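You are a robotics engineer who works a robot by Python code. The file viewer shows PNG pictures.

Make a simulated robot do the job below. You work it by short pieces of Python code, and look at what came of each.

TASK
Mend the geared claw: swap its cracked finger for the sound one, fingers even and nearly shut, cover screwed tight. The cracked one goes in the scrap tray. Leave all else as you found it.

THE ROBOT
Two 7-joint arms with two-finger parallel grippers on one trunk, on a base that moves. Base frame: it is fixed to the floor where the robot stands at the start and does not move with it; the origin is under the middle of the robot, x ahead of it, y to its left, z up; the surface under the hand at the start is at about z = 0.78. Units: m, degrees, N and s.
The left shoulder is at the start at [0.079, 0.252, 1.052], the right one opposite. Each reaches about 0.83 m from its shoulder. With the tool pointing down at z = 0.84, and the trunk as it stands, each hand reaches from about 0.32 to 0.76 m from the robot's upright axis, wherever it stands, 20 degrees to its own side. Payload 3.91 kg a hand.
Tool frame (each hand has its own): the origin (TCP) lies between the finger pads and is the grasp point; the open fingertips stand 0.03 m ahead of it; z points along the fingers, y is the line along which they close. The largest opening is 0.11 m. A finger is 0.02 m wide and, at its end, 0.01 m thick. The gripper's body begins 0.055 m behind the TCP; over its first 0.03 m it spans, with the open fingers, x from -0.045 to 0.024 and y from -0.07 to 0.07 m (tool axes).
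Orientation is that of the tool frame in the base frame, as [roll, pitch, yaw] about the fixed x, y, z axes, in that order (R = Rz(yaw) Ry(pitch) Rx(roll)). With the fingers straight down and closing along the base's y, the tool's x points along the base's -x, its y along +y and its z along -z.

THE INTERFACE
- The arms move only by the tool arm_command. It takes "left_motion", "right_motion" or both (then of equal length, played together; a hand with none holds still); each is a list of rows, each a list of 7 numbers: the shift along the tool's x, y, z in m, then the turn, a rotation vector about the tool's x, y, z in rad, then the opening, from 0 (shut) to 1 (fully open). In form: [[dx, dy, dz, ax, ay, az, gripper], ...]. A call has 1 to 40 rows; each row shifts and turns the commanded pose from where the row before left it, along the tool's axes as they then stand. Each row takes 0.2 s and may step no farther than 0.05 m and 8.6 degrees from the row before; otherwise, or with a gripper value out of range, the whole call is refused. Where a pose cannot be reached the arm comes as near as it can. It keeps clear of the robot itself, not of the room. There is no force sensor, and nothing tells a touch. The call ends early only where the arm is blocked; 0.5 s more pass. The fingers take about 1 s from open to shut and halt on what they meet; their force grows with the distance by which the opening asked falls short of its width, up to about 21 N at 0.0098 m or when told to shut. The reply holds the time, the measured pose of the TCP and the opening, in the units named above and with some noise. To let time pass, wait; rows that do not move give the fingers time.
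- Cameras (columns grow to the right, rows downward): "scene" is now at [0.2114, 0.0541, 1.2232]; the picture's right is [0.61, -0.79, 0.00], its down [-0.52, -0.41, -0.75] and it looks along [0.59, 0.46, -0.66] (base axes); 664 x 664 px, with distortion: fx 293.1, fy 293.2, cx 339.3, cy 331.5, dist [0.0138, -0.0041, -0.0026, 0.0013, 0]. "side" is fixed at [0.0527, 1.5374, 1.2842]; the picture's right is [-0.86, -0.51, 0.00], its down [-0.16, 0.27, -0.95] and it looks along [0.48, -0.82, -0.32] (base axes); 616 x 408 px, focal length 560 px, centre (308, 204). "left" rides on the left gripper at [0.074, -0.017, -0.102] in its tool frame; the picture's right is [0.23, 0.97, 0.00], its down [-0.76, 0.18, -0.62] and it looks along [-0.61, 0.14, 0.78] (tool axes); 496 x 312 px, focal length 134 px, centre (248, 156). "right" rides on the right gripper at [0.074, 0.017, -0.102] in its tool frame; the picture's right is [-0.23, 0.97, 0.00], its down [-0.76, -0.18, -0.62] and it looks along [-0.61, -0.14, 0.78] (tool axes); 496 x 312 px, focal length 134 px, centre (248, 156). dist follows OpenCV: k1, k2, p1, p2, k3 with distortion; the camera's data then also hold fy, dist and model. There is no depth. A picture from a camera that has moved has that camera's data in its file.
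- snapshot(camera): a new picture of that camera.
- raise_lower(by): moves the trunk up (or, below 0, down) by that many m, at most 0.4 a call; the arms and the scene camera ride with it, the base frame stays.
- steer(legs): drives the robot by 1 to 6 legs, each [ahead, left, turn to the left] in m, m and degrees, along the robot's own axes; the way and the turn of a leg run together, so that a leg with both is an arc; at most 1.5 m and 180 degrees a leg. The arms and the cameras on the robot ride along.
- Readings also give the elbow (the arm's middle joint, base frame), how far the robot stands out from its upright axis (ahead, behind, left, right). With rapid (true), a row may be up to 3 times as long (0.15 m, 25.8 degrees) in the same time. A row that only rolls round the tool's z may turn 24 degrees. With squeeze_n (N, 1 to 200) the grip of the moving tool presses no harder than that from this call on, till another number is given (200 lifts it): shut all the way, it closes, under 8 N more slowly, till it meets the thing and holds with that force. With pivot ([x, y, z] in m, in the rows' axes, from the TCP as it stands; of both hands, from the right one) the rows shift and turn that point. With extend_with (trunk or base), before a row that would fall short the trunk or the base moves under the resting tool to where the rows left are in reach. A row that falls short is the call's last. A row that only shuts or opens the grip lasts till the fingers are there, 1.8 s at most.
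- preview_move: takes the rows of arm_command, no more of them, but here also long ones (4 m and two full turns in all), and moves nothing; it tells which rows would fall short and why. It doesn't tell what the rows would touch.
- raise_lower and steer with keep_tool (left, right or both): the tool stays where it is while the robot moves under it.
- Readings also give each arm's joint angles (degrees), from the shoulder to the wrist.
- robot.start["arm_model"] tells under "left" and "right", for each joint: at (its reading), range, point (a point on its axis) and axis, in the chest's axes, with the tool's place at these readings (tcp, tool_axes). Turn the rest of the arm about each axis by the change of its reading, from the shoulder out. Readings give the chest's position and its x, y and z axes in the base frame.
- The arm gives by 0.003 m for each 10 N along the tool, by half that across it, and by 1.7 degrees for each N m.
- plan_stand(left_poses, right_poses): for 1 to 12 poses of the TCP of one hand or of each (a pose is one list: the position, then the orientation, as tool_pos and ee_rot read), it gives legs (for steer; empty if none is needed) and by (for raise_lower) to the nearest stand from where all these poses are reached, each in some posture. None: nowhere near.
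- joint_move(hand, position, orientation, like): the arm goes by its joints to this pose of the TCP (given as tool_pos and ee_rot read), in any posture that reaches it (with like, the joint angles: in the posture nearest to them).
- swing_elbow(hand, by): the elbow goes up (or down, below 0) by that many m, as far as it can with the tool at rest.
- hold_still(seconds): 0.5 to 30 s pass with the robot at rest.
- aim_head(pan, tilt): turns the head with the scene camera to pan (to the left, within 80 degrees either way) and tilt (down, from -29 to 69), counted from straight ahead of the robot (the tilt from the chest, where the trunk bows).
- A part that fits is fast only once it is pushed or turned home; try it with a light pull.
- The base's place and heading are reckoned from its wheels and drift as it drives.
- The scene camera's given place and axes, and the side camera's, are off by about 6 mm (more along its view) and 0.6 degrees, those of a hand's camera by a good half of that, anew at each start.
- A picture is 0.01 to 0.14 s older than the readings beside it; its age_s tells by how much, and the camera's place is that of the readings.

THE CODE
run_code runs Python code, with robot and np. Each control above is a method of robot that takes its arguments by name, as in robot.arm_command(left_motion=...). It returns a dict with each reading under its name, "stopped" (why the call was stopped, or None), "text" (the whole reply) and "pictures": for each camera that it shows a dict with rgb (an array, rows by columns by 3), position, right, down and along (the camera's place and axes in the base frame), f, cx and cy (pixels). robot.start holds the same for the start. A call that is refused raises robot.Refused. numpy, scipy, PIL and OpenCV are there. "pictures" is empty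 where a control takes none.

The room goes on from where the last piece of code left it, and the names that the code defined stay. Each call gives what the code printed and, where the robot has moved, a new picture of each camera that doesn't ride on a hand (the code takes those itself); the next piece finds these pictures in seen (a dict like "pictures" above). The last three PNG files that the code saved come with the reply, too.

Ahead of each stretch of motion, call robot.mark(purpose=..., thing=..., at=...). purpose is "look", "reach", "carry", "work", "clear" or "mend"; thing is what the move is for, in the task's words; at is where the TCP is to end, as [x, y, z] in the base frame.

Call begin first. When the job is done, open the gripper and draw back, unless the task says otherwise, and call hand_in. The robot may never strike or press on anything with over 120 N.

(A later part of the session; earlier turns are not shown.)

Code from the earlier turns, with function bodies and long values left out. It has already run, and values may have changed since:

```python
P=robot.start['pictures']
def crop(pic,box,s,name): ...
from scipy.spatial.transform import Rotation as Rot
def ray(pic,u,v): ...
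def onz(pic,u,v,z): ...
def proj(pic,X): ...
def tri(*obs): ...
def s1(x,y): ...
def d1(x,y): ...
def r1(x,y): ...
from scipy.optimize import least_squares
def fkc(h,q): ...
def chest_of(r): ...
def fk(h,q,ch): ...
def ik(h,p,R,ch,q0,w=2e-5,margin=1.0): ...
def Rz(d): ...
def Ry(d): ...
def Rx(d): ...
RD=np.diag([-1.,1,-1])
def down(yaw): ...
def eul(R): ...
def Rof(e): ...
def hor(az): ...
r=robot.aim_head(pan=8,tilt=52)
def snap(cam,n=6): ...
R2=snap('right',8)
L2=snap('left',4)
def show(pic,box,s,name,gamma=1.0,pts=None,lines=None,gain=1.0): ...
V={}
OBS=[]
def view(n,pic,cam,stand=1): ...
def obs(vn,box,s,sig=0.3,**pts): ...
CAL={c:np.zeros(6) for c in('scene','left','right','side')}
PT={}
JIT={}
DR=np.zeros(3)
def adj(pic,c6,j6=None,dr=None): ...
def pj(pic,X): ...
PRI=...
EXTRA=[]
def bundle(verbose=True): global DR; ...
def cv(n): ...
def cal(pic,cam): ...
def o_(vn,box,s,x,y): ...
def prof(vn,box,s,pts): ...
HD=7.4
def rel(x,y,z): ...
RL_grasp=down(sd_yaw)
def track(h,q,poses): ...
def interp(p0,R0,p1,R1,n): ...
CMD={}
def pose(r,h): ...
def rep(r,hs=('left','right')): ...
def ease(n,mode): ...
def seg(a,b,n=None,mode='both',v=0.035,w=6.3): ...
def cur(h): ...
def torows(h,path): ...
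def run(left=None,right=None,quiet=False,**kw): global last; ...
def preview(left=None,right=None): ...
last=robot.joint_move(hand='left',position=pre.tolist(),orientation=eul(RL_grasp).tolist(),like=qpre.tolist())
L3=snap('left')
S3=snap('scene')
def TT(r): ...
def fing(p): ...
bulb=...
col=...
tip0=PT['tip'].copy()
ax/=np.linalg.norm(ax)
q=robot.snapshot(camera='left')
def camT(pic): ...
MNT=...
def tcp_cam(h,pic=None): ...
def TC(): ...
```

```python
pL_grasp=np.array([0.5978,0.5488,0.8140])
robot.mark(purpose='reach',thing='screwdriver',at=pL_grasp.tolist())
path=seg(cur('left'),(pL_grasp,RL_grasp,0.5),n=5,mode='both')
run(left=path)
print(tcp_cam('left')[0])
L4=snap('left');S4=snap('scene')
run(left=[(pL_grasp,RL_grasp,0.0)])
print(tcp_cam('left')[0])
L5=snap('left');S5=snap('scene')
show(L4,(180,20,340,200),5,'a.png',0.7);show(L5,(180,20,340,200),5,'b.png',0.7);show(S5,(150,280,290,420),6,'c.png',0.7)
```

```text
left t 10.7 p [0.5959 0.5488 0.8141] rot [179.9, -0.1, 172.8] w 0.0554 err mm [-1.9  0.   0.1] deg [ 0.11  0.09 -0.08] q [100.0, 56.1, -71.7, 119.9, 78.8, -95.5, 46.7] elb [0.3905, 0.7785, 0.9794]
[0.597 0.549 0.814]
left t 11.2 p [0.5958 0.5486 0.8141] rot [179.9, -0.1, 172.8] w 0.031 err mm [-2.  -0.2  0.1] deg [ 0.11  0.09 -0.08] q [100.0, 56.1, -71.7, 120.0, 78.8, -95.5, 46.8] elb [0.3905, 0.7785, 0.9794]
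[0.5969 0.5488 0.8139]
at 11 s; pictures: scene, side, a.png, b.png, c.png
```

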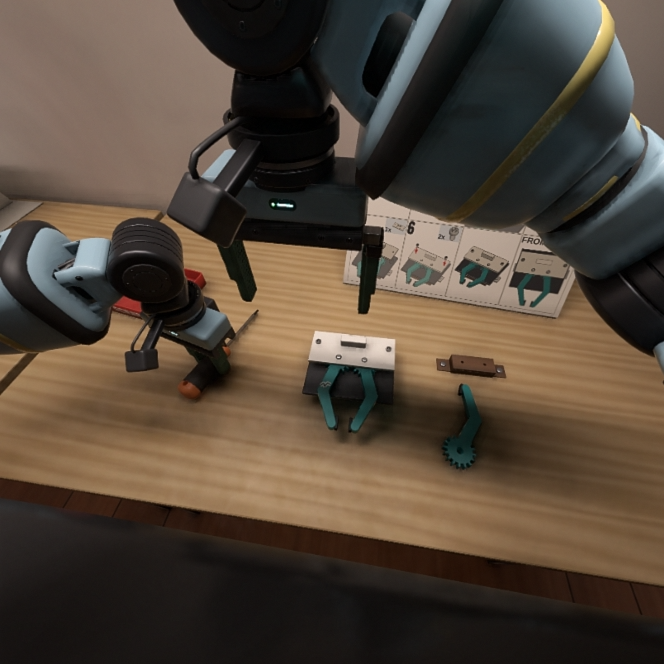

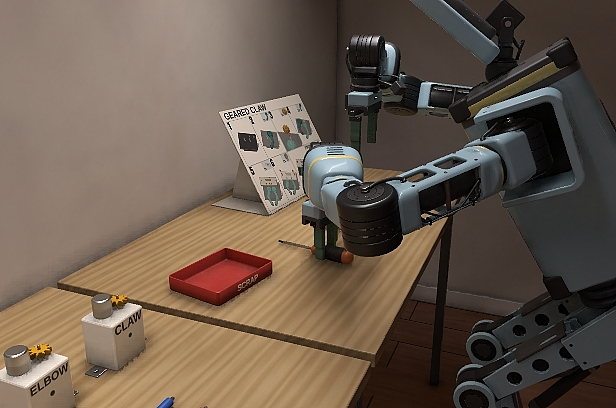

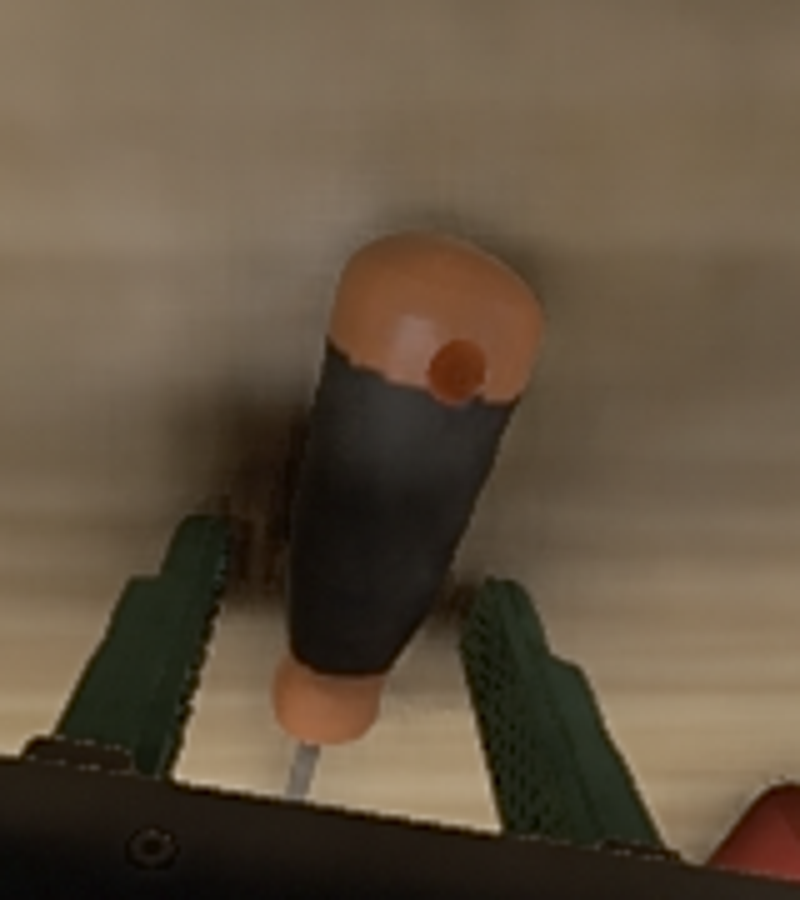

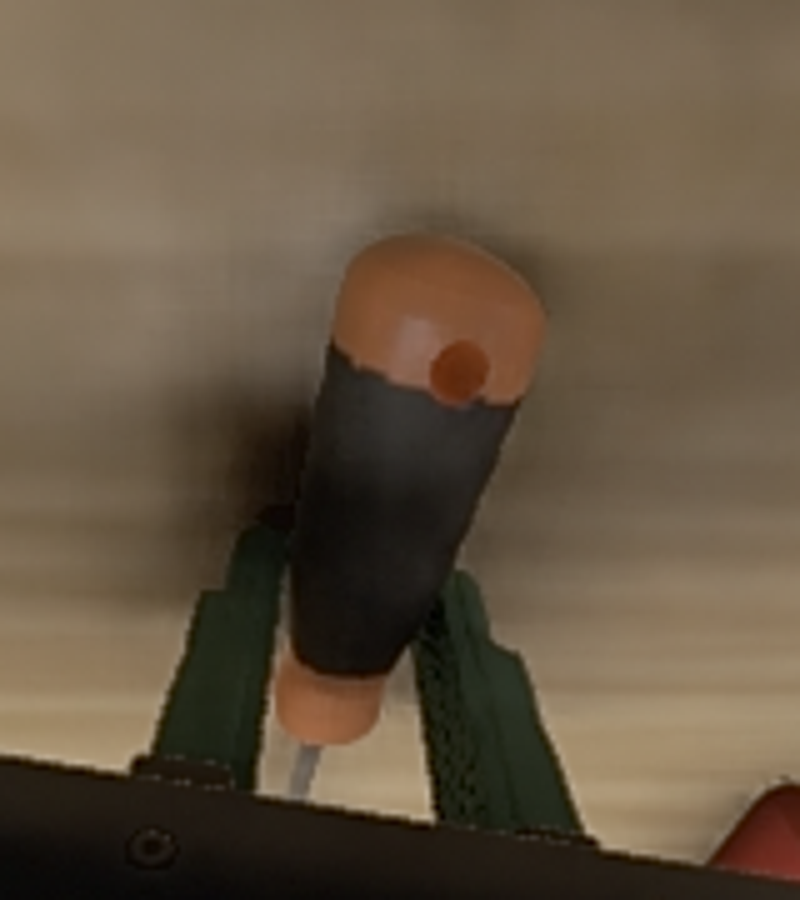

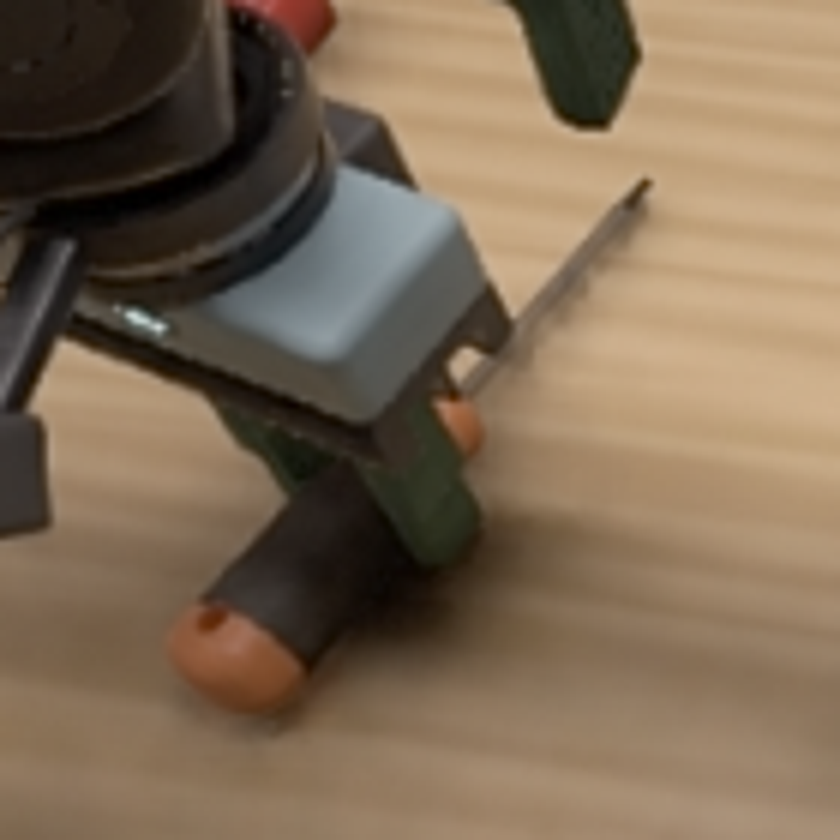

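```python
from scipy.interpolate import CubicSpline
from scipy.spatial.transform import RotationSpline
def flow(keys,ns):
    # keys: poses (p,R,g); ns: rows per leg; smooth curve through all, at rest at both ends
    T=np.r_[0,np.cumsum(ns)].astype(float)
    from scipy.interpolate import PchipInterpolator
    Pp=np.array([k[0] for k in keys]);R0=keys[0][1]
    cp=PchipInterpolator(np.r_[T[0]-2,T,T[-1]+2],np.r_[Pp[:1],Pp,Pp[-1:]])
    from scipy.spatial.transform import Slerp
    sl=Slerp(T,Rot.from_matrix([k[1] for k in keys]));G=[k[2] for k in keys]
    return [(cp(t),sl(t).as_matrix(),float(np.interp(t,T,G))) for t in np.arange(1,T[-1]+1)]
def chk(h,path):
    rows=np.array(torows(h,path));print(h,len(rows),'max step',np.linalg.norm(rows[:,:3],axis=1).max().round(4),np.degrees(np.linalg.norm(rows[:,3:6],axis=1).max()).round(1))
aL=RL_grasp.T@ax;aL[1]=0;aL/=np.linalg.norm(aL)
tipL=RL_grasp.T@(np.array([0.7319,0.5318,0.7853])-np.array([0.5975,0.5488,0.8140]));tipL[1]=0;print(aL,tipL)
RLh=Rz(HD+70)@Ry(48)@RD;pLh=rel(0.45,0.12,0.97)
a=RLh@aL;tip=pLh+RLh@tipL;x=RLh[:,1]*(-1 if (RLh[:,1]@Rz(HD)[:,0])>0 else 1)
RRh=np.c_[x,np.cross(a,x),a];pRh=tip-0.186*a
def mid(R0,R1,t): return R0@Rot.from_rotvec(Rot.from_matrix(R0.T@R1).as_rotvec()*t).as_matrix()
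pl=flow([cur('left'),(pL_grasp+[0,0,.045],RL_grasp,0),(pL_grasp*[.5,.5,0]+pLh*[.5,.5,0]+[0,0,.945],mid(RL_grasp,RLh,.5),0),(pLh,RLh,0)],[3,7,7])
pr=seg(cur('right'),(pRh-0.075*a,RRh,0.56),n=11)
chk('left',pl);chk('right',pr)
preview(left=pl,right=pr+[pr[-1]]*(len(pl)-len(pr)))
```

```text
[-0.9976  0.      0.0696] [-0.1355  0.      0.0287]
left 17 max step 0.0186 6.8
right 11 max step 0.0063 5.0
every row is in reach
at 11 s; pictures: scene, side
```

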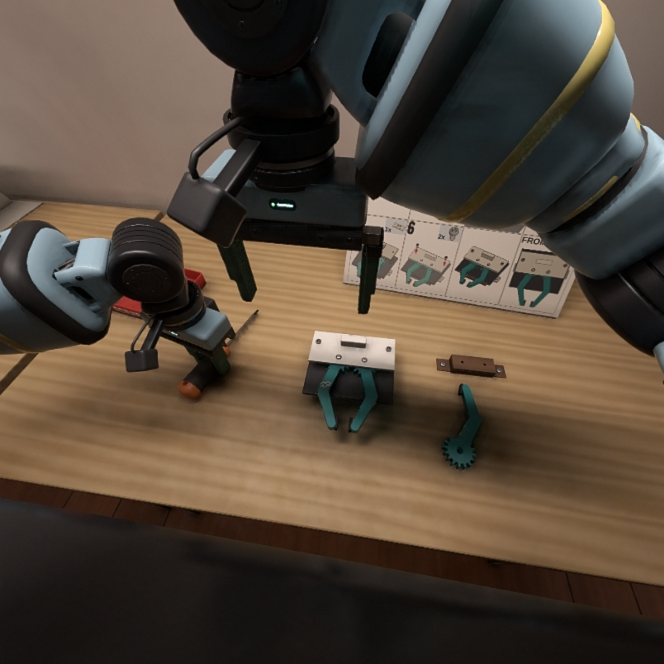

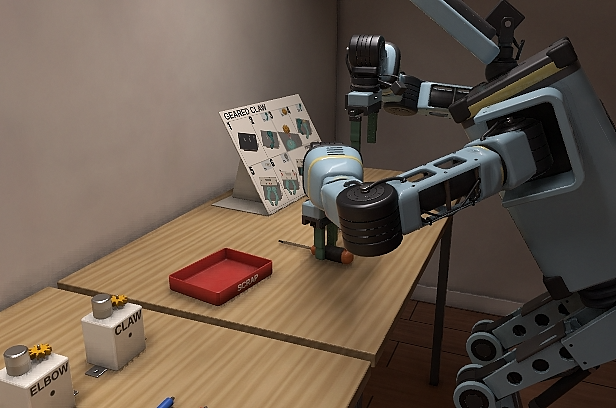

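```python
print(min((p+R@tipL)[2] for p,R,g in pl))
robot.mark(purpose='carry',thing='screwdriver',at=pLh.tolist())
run(left=pl,right=pr)
for h in('left','right'): p,R=tcp_cam(h);print(h,((p-CMD[h][0])*1e3).round(1),np.degrees(Rot.from_matrix(R@CMD[h][1].T).as_rotvec()).round(2))
L6=snap('left');R6=snap('right');S6=snap('scene');D6=snap('side');T6=TC()
axp=[tip-s*a for s in(0,.05,.102,.136,.205)]
show(S6,(200,170,420,390),5,'a.png',0.7,pts=pj(cal(S6,'scene'),axp))
show(R6,(140,30,360,220),5,'b.png',0.7,pts=pj(cal(R6,'right'),axp))
show(L6,(180,20,340,200),5,'c.png',0.7,pts=pj(cal(L6,'left'),axp))
```

```text
0.7939245725739889
left t 15.2 p [0.618  0.4147 0.9711] rot [179.6, -48.1, -102.2] w 0.031 err mm [ 0.2 -0.4  1.1] deg [-0.04  0.28  0.1 ] q [106.7, 48.1, -61.1, 108.3, 122.3, -78.4, 129.5] elb [0.4369, 0.7535, 0.9988]
right t 15.2 p [0.5972 0.3248 1.0549] rot [141.9, 0.3, 167.3] w 0.0611 err mm [-0.7 -1.1 -0.9] deg [ 0.03 -0.31 -0.1 ] q [120.9, 20.5, -58.9, 118.3, 85.1, -83.8, 116.9] elb [0.6262, -0.0541, 1.0589]
left [ 0.4  0.2 -0.1] [-0.1   0.31  0.22]
right [-2.  -0.9  0.3] [ 0.12 -0.37 -0.01]
at 15 s; pictures: scene, side, a.png, b.png, c.png
```

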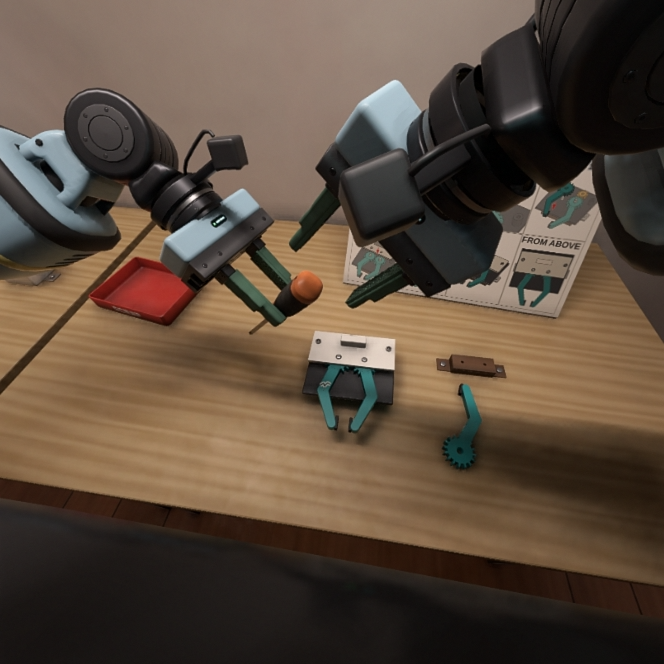

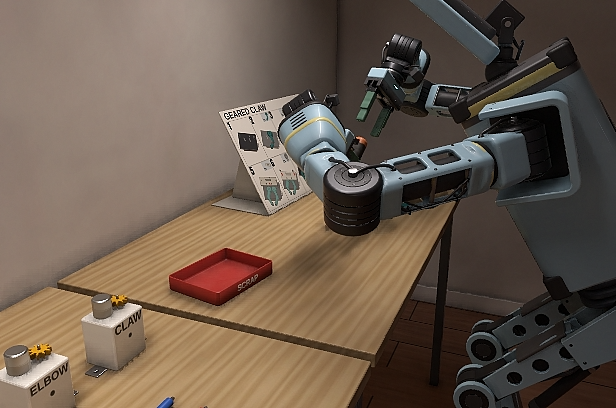

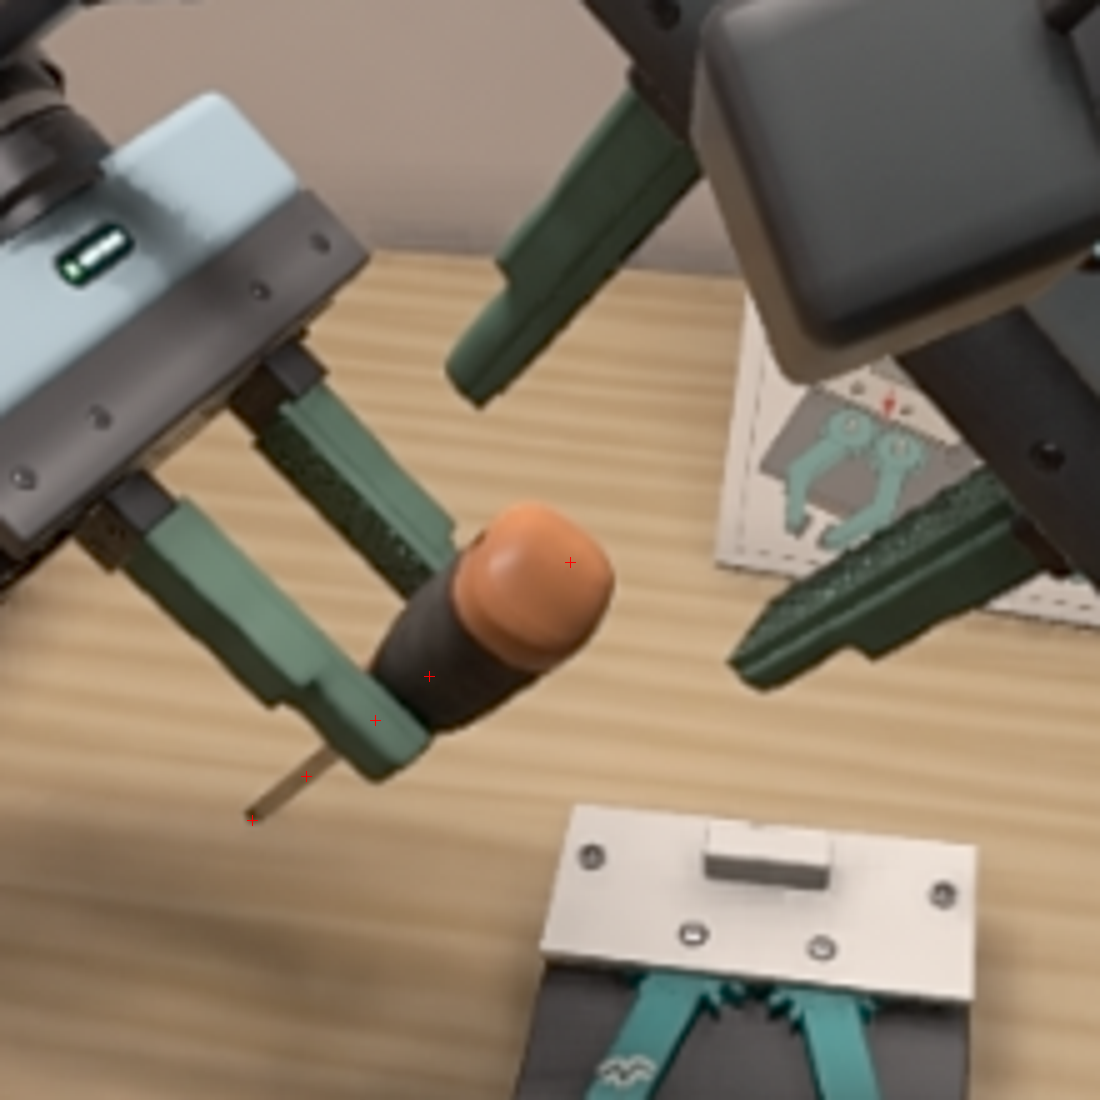

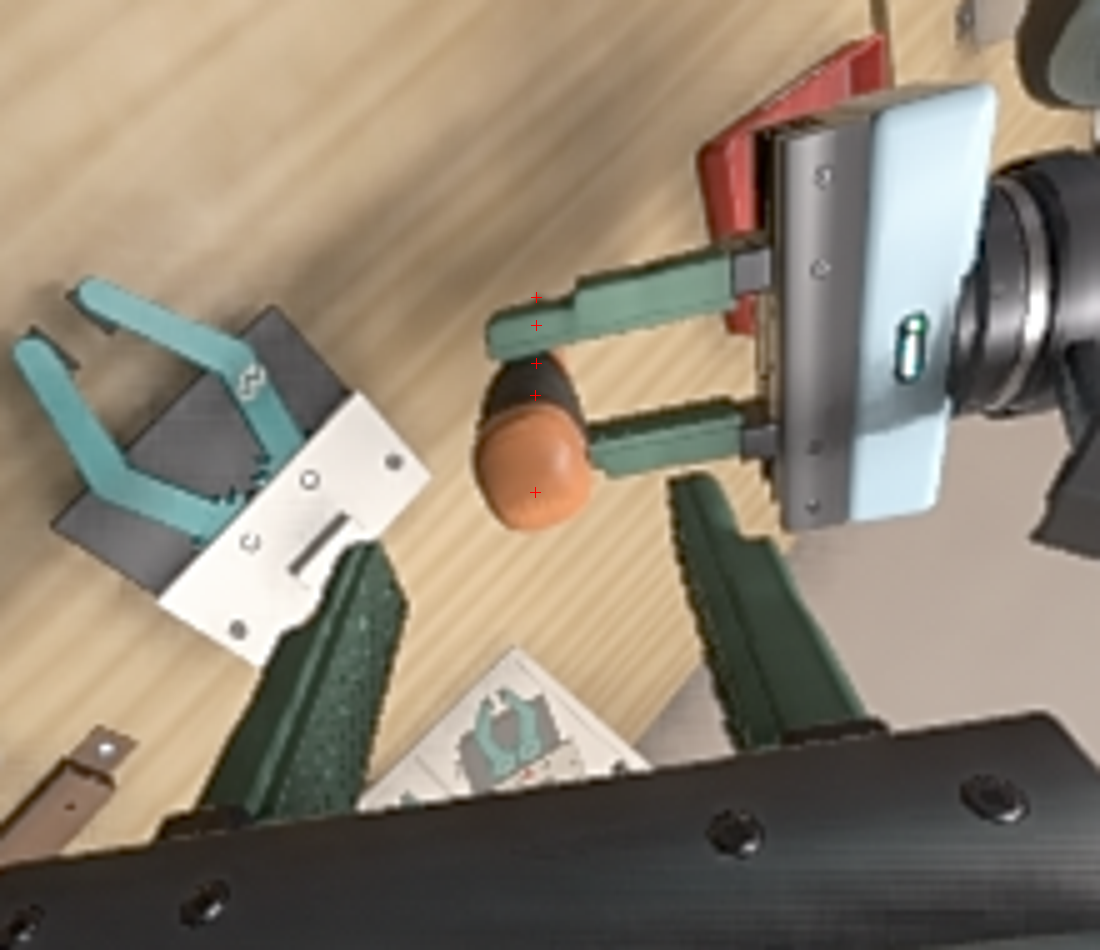

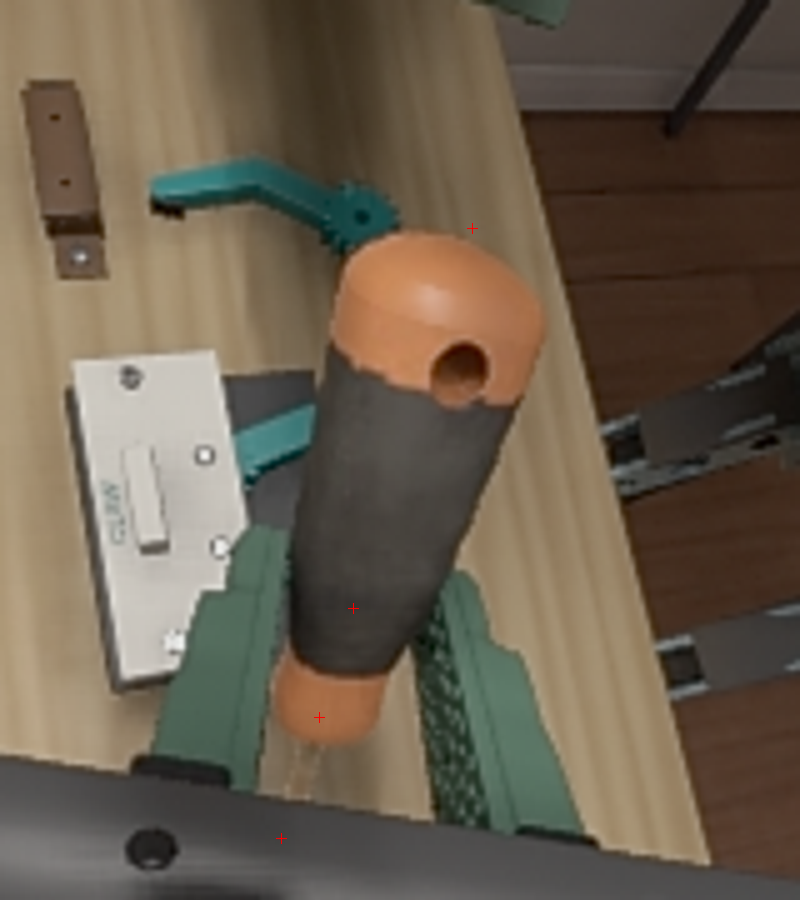

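```python
pRh2=pRh+np.array([0.001,0.0005,0])
robot.mark(purpose='reach',thing='screwdriver',at=pRh2.tolist())
run(right=seg(cur('right'),(pRh2,RRh,0.44),n=5))
def st():
    for h in('left','right'): p,R=tcp_cam(h);print(h,'cam-cmd',((p-CMD[h][0])*1e3).round(1),np.degrees(Rot.from_matrix(R@CMD[h][1].T).as_rotvec()).round(2))
st()
L7=snap('left');R7=snap('right');S7=snap('scene');T7=TC()
def fingerlines(T,w):
    p,R=T;o=[]
    for sy in(1,-1):
        o.append([p+R@np.array([x,sy*w/2,z]) for x,z in[(.01,-.03),(.01,.03),(-.01,.03),(-.01,-.03)]])
    return o
FL=fingerlines(CMD['right'],last['right_gripper_width'])
show(S7,(220,200,380,350),6,'a.png',0.7,pts=pj(cal(S7,'scene'),axp),lines=[pj(cal(S7,'scene'),np.array(l)) for l in FL])
show(R7,(170,60,330,220),6,'b.png',0.7,pts=pj(cal(R7,'right'),axp),lines=[pj(cal(R7,'right'),np.array(l)) for l in FL])
show(L7,(180,0,350,200),5,'c.png',0.7,pts=pj(cal(L7,'left'),axp),lines=[pj(cal(L7,'left'),np.array(l)) for l in FL])
```

```text
right t 16.9 p [0.6098 0.3703 0.9958] rot [142.1, 0.3, 167.3] w 0.0484 err mm [ 0.9 -1.1 -0.9] deg [-0.17 -0.27 -0.1 ] q [115.7, 15.2, -65.6, 114.1, 75.6, -79.3, 115.9] elb [0.6283, -0.0199, 1.0227]
left cam-cmd [ 0.3  0.3 -0.1] [-0.1   0.29  0.1 ]
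right cam-cmd [ 0.3 -1.1  1.2] [-0.15 -0.26 -0.04]
at 17 s; pictures: scene, side, a.png, b.png, c.png
```

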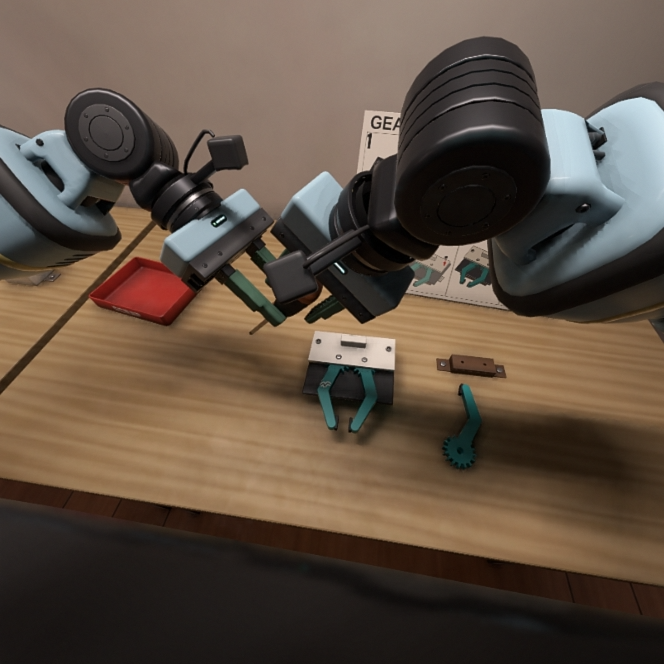

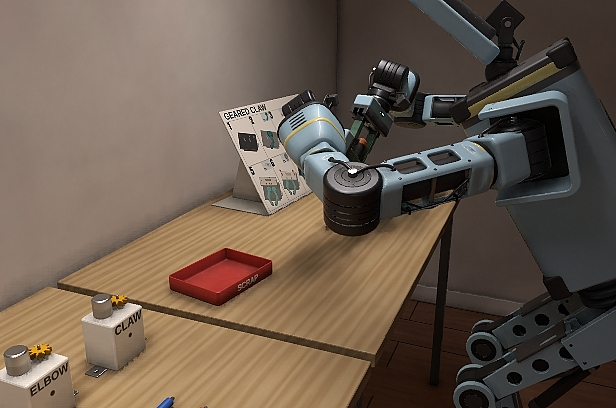

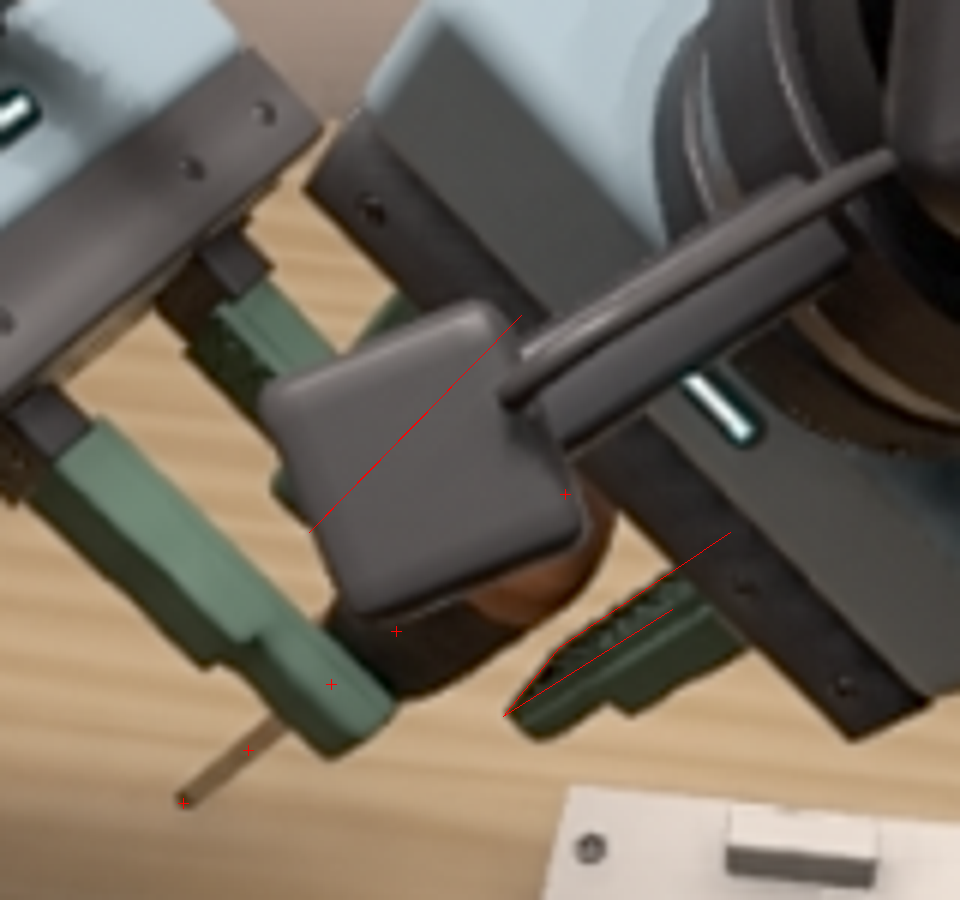

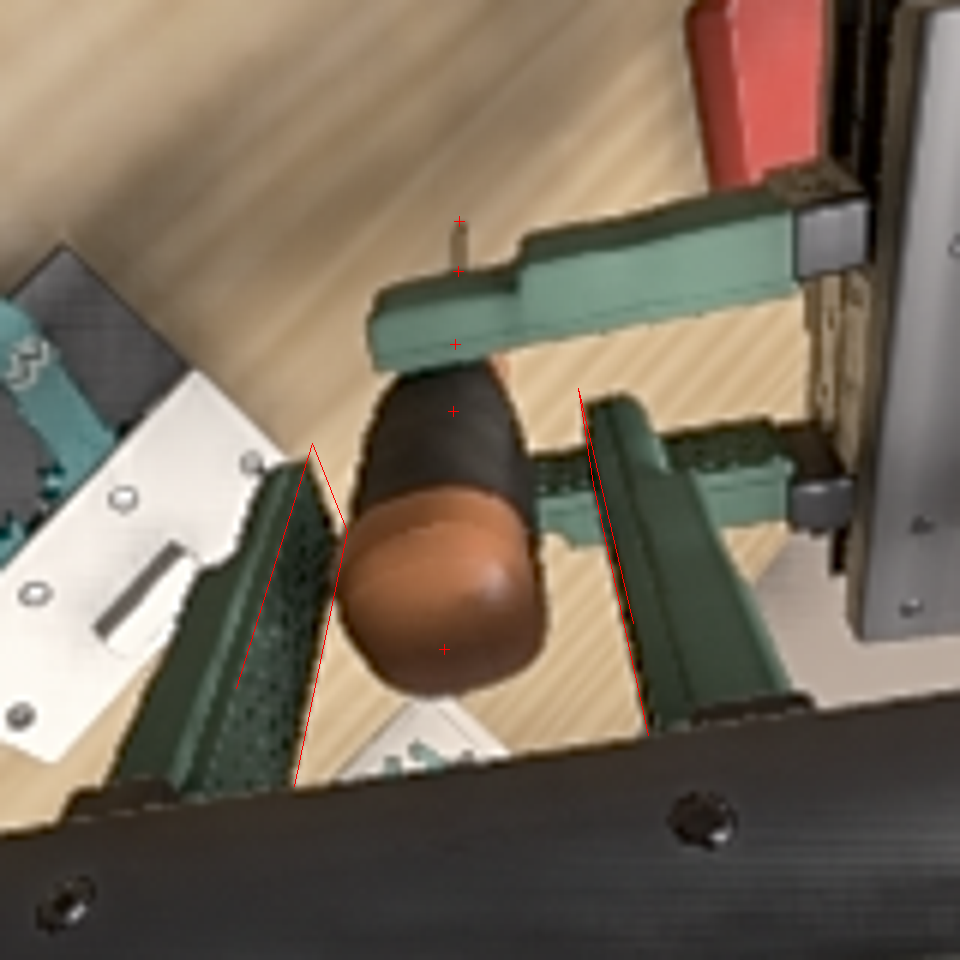

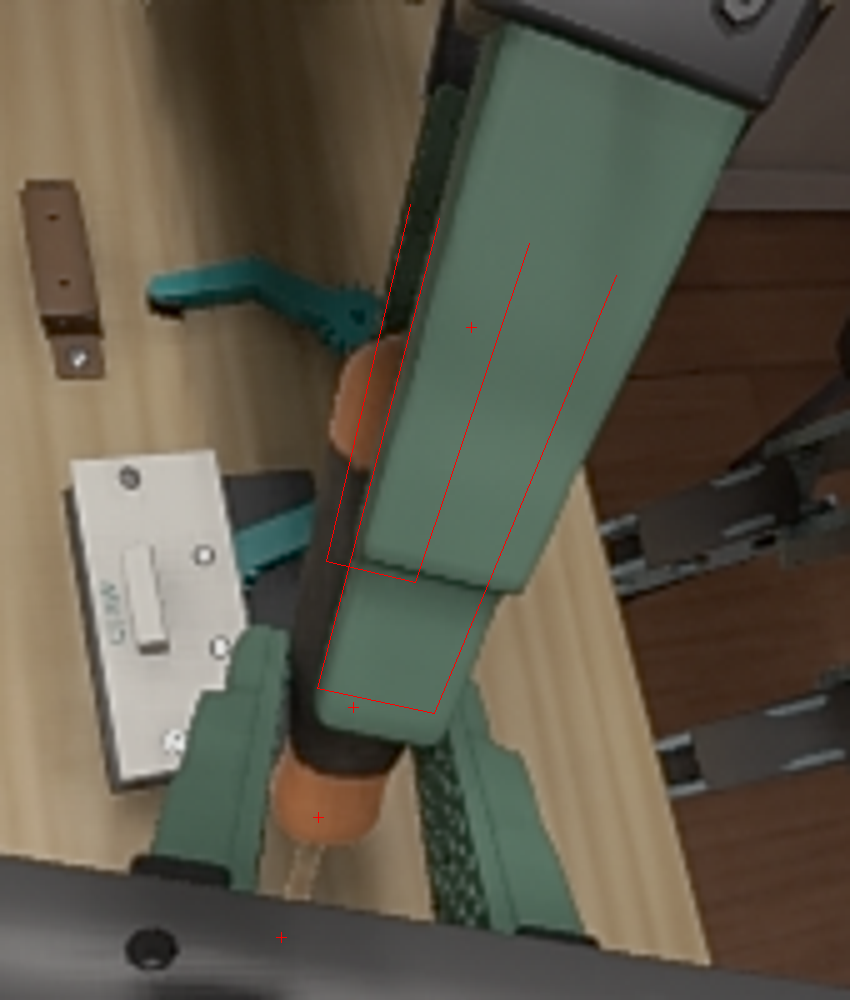

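```python
robot.mark(purpose='reach',thing='screwdriver',at=pRh2.tolist())
run(right=[(pRh2,RRh,0.0)],quiet=True);rep(last);st()
L8=snap('left');R8=snap('right');S8=snap('scene')
show(R8,(170,60,330,220),6,'b.png',0.7,pts=pj(cal(R8,'right'),axp))
show(L8,(180,0,350,200),5,'c.png',0.7,pts=pj(cal(L8,'left'),axp))
if 0.028<last['right_gripper_width']<0.037:
    back=pLh-RLh[:,2]*0.065
    robot.mark(purpose='clear',thing='screwdriver',at=back.tolist())
    run(left=[(pLh,RLh,0.48)]+seg((pLh,RLh,0.48),(back,RLh,0.55),n=4),quiet=True);rep(last);st()
    L9=snap('left');R9=snap('right');S9=snap('scene');T9=TC();C9=dict(CMD)
    show(L9,(170,20,330,200),6,'c.png',0.7,pts=pj(cal(L9,'left'),axp))
    show(R9,(170,60,330,220),6,'b.png',0.7,pts=pj(cal(R9,'right'),axp))
    show(S9,(235,260,335,345),10,'a.png',0.7,pts=pj(cal(S9,'scene'),axp))
```

```text
left t 17.8 p [0.6179 0.4151 0.9713] rot [179.6, -48.1, -102.3] w 0.031 err mm [0.1 0.  1.3] deg [-0.04  0.28  0.  ] q [106.8, 48.1, -61.1, 108.3, 122.4, -78.5, 129.5] elb [0.4369, 0.7535, 0.9988]
right t 17.8 p [0.6098 0.3699 0.9956] rot [142.3, 0.4, 167.3] w 0.0287 err mm [ 0.9 -1.5 -1.1] deg [-0.39 -0.32 -0.1 ] q [115.7, 15.2, -65.7, 114.1, 75.6, -79.4, 115.9] elb [0.6281, -0.0227, 1.026]
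left cam-cmd [0.4 0.6 0.1] [-0.07  0.28  0.14]
right cam-cmd [ 0.3 -1.5  1. ] [-0.25 -0.25 -0.05]
left t 19.4 p [0.6275 0.4622 1.0139] rot [-179.7, -48.0, -102.7] w 0.0609 err mm [-0.8  0.   0.4] deg [-0.04 -0.2   0.12] q [111.4, 51.0, -58.9, 102.4, 128.0, -85.9, 126.1] elb [0.4275, 0.766, 1.0213]
right t 19.4 p [0.6099 0.3701 0.9954] rot [142.1, 0.3, 167.4] w 0.0287 err mm [ 1.  -1.3 -1.3] deg [-0.17 -0.27 -0.  ] q [115.8, 15.2, -65.6, 114.1, 75.7, -79.4, 115.9] elb [0.6295, -0.0242, 1.0252]
left cam-cmd [-0.1 -0.3  1.7] [ 0.06 -0.21  0.14]
right cam-cmd [ 0.4 -1.2  0.8] [-0.21 -0.25 -0.04]
at 19 s; pictures: scene, side, c.png, b.png, a.png
```

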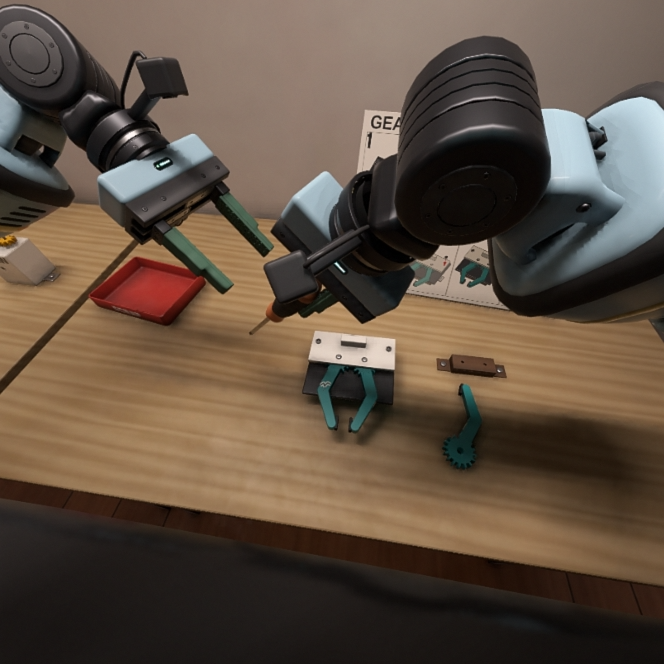

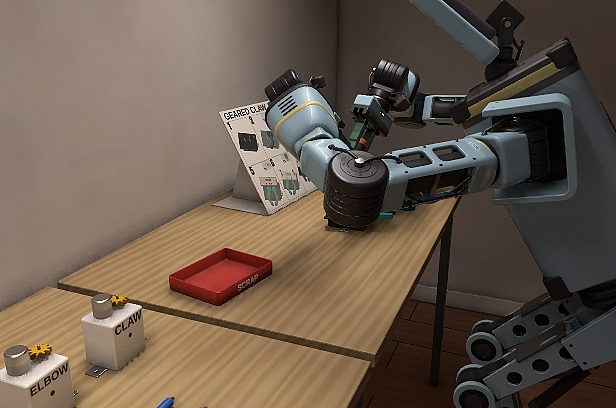

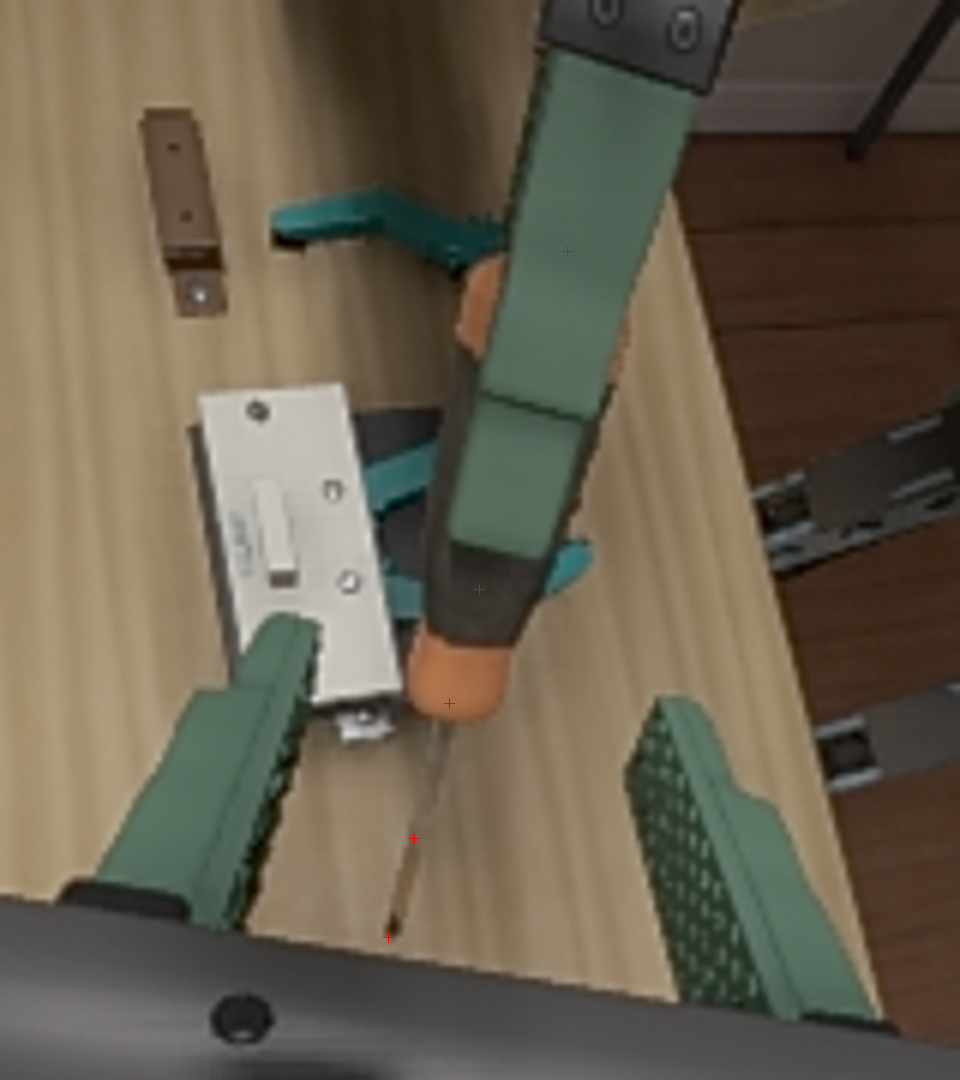

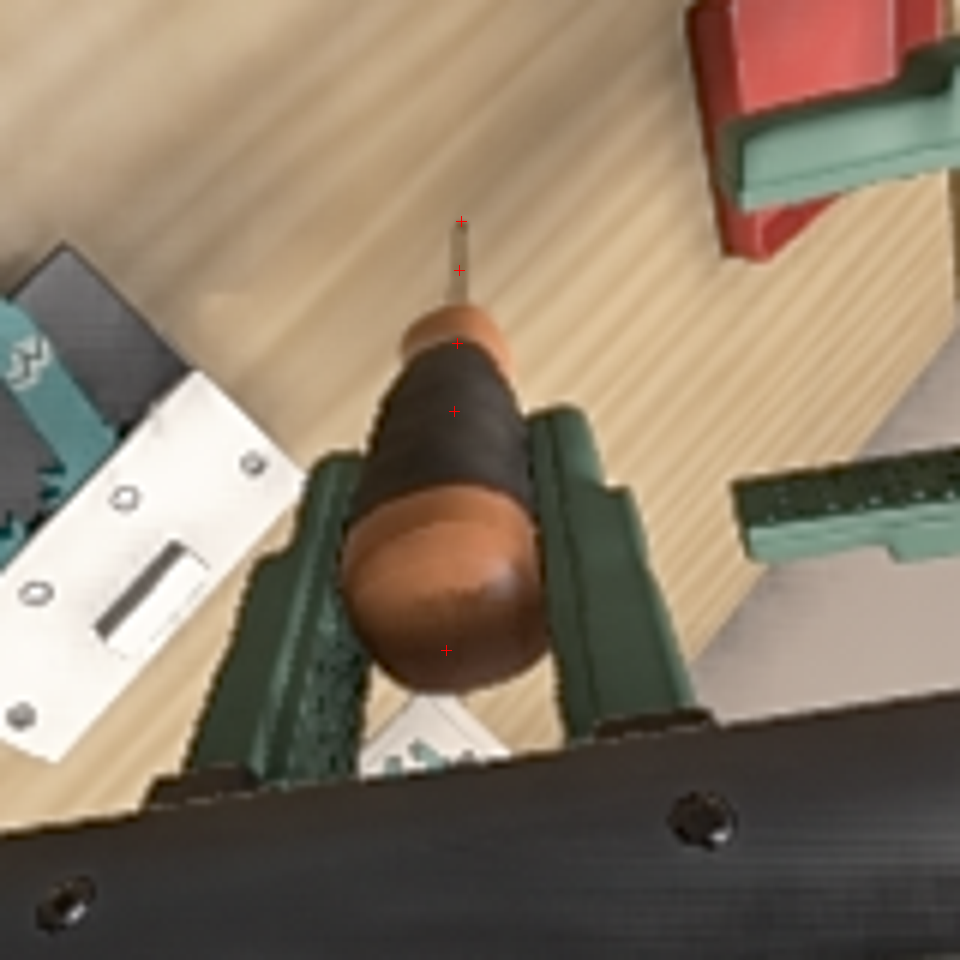

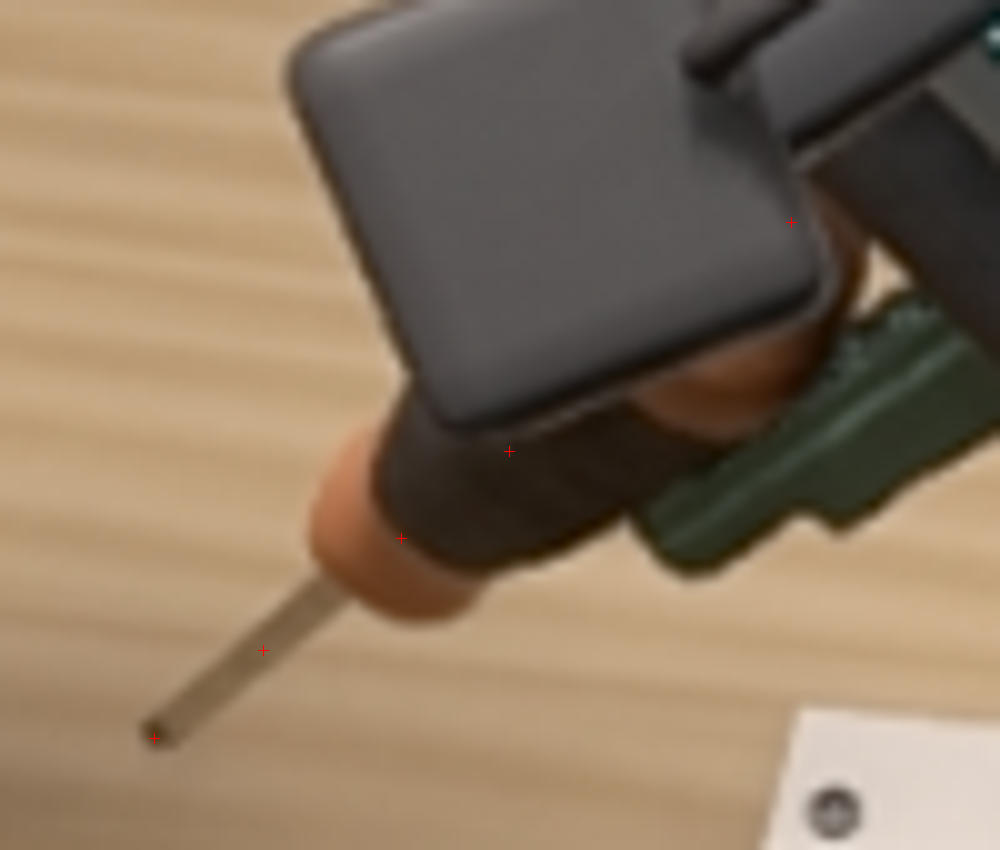

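```python
def jit_sig(v): return np.array([.0008]*3+[.002]*3) if V[v]['cam'] in('left','right') else np.array([.0005]*3+[.0012]*3)
import inspect
def bundle(verbose=True,only=None):
    global DR
    cams=list(CAL);vs=list(V);names=sorted({o[1] for o in OBS if sum(1 for q in OBS if q[1]==o[1])>1})
    for n in names:
        if n not in PT: PT[n]=tri(*[(cv(o[0]),o[2],o[3]) for o in OBS if o[1]==n])[0]
    x0=np.r_[np.concatenate([CAL[c] for c in cams]),DR,np.concatenate([JIT.get(v,np.zeros(6)) for v in vs]),np.concatenate([PT[n] for n in names])]
    byv={v:[o for o in OBS if o[0]==v and o[1] in names] for v in vs}
    def unpack(x):
        return {c:x[6*i:6*i+6] for i,c in enumerate(cams)},x[24:27],{v:x[27+6*i:33+6*i] for i,v in enumerate(vs)},{n:x[27+6*len(vs)+3*i:30+6*len(vs)+3*i] for i,n in enumerate(names)}
    def f(x,rep=False):
        c,dr,j,pt=unpack(x);res=[]
        for v in vs:
            O=byv[v]
            if O:
                cam=V[v]['cam']
                p=adj(V[v]['pic'],c[cam],j[v],dr if V[v]['stand']!=1 else None)
                X=np.array([pt[o[1]] if not o[1].startswith('@') else V[v]['T'][o[1][1]][0]+V[v]['T'][o[1][1]][1]@pt[o[1]] for o in O])
                e=pj(p,X)-np.array([o[2:4] for o in O])
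                own=[i for i,o in enumerate(O) if o[1][0]=='@' and o[1][1]==cam[0] and cam in MNT]
                if own:
                    T=tcp_cam(cam,V[v]['pic']);e[own]=pj(adj(V[v]['pic'],c[cam]),np.array([T[0]+T[1]@pt[O[i][1]] for i in own]))-np.array([O[i][2:4] for i in own])
                if rep: print(v,'rms',np.sqrt((e**2).mean()).round(2),'jit',(j[v][:3]*1e3).round(1),np.degrees(j[v][3:]).round(2),[(o[1],q.round(1).tolist()) for o,q in zip(O,e) if np.abs(q).max()>0.6])
                res.append((e/np.array([o[4] for o in O])[:,None]).ravel())
            res.append(j[v]/jit_sig(v))
        for k in cams: res.append(c[k]/PRI[k])
        res.append(dr/[.01,.01,.01])
        for g in EXTRA: res.append(np.atleast_1d(g(pt)))
        return np.concatenate(res)
    s=least_squares(f,x0,x_scale=0.001,loss='soft_l1',f_scale=2.0,max_nfev=25)
    c,DR,j,pt=unpack(s.x);CAL.update(c);JIT.update(j);PT.update(pt)
    if verbose:
        f(s.x,True);cov=np.linalg.inv(s.jac.T@s.jac);sd=unpack(np.sqrt(np.diag(cov)))
        for k in cams: print(k,(CAL[k][:3]*1e3).round(1),np.degrees(CAL[k][3:]).round(2))
        for n in names:
            if only is None or n in only: print(n,PT[n],(sd[3][n]*1e3).round(1))
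view('R6',R6,'right');view('L6',L6,'left');view('L9',L9,'left');view('R9',R9,'right')
obs('R6',(140,30),5,0.3,sL=(394,462),sR=(238,629),pL=(310,480),pR=(250,541),cFL=(357,391),cBL=(432,477),cFR=(157,601),bFL=(273,305),bFR=(52,524),b1=(106,748),h1=(71,805))
obs('L6',(180,20),5,0.3,sR=(131,377),pR=(205,456),cBR=(73,360),cFR=(214,351),h1=(65,183),h2=(55,117),b1=(80,257),hub=(362,217))
obs('L9',(170,20),6,0.25,sR=(258,410),pR=(333,490),pL=(349,582),cBR=(199,396),cFR=(343,383),cFL=(402,689),h1=(185,216),h2=(174,147),b1=(200,294))
obs('R9',(170,60),6,0.25,sL=(254,464),sR=(20,716),pL=(125,497),pR=(36,593),cFL=(198,368),bFL=(64,242))
bundle(only=['sL','sR','pL','pR','h1','h2','hub','b1','cFL','cBL','cFR','cBR','bFL'])
print('tip in right tool: predicted',RRh.T@(tip-pRh2))
X,e=tri(o_('L9',(170,20),6,390,939),o_('R9',(170,60),6,459,219),(cal(S9,'scene'),235+15.0,260+73.9));print(X,e,RRh.T@(X-pRh2),T9['r'][1].T@(X-T9['r'][0]))
```

```text
S0 rms 0.21 jit [-0.  -0.1  0.1] [-0.03 -0.01  0.01] []
R0 rms 0.44 jit [ 0.1  0.3 -0.1] [ 0.01  0.01 -0.03] [('hub', [0.8, -0.3])]
D0 rms 0.2 jit [ 0. -0.  0.] [0. 0. 0.] []
S2 rms 0.11 jit [ 0.2  0.  -0.2] [0.03 0.   0.01] []
R2 rms 0.12 jit [ 0.4 -0.4  0.2] [-0.05 -0.04  0.02] []
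L2 rms 0.4 jit [ 0.1 -0.1  0. ] [ 0.02 -0.01 -0.01] [('@lMb', [-0.0, 1.0]), ('@lPf', [0.1, -0.7]), ('@lPb', [-0.2, -0.9])]
L3 rms 0.33 jit [-1.2  0.4  0.3] [ 0.03  0.1  -0.04] [('@lMb', [-0.0, 1.0]), ('@lPf', [0.1, -0.7]), ('@lPb', [-0.2, -0.9])]
S3 rms 0.1 jit [-0.1  0.1  0.1] [-0.   -0.01 -0.02] []
R6 rms 0.18 jit [0.4 0.2 0.7] [-0.01 -0.06  0.03] []
L6 rms 0.11 jit [-0.   0.3 -0. ] [ 0.01 -0.01 -0.01] []
L9 rms 0.24 jit [-0.3  0.4 -0.5] [ 0.06  0.01 -0.06] []
R9 rms 0.12 jit [-0.4  1.  -0.3] [0.08 0.05 0.05] []
scene [-3.  -2.9 -1.4] [-0.04  0.05 -0.25]
left [-2.2 -0.6  0.7] [ 0.18 -0.1  -0.19]
right [ 2.3 -3.2  3.2] [ 0.27  0.   -0.07]
side [ 0.5 -2.2  3.6] [-0.21  0.01 -0.08]
b1 [0.7038 0.1773 0.7833] [0.9 1.  1.3]
bFL [0.5773 0.3819 0.811 ] [0.7 0.5 1.3]
cBL [0.6792 0.3949 0.8311] [0.7 0.5 0.9]
cBR [0.6973 0.2644 0.8312] [0.7 0.7 0.9]
cFL [0.6224 0.3868 0.831 ] [0.6 0.5 0.9]
cFR [0.6411 0.2572 0.8311] [0.6 0.7 0.9]
h1 [0.7075 0.1501 0.7969] [0.8 1.1 1.1]
h2 [0.7121 0.1146 0.797 ] [0.9 1.3 1.1]
hub [0.5625 0.149  0.7925] [0.8 1.  1.2]
pL [0.64   0.3434 0.832 ] [0.6 0.5 0.9]
pR [0.6454 0.3042 0.8321] [0.6 0.6 0.9]
sL [0.6586 0.3822 0.8336] [0.6 0.5 0.9]
sR [0.674  0.272  0.8335] [0.6 0.7 0.9]
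tip in right tool: predicted [ 0.0009 -0.0006  0.1856]
[0.6317 0.4844 0.8492] [0.0003, 0.0012, 0.0009] [ 0.0024 -0.0001  0.1872] [0.0039 0.0009 0.1885]
at 19 s; pictures: none, as the robot has not moved
```

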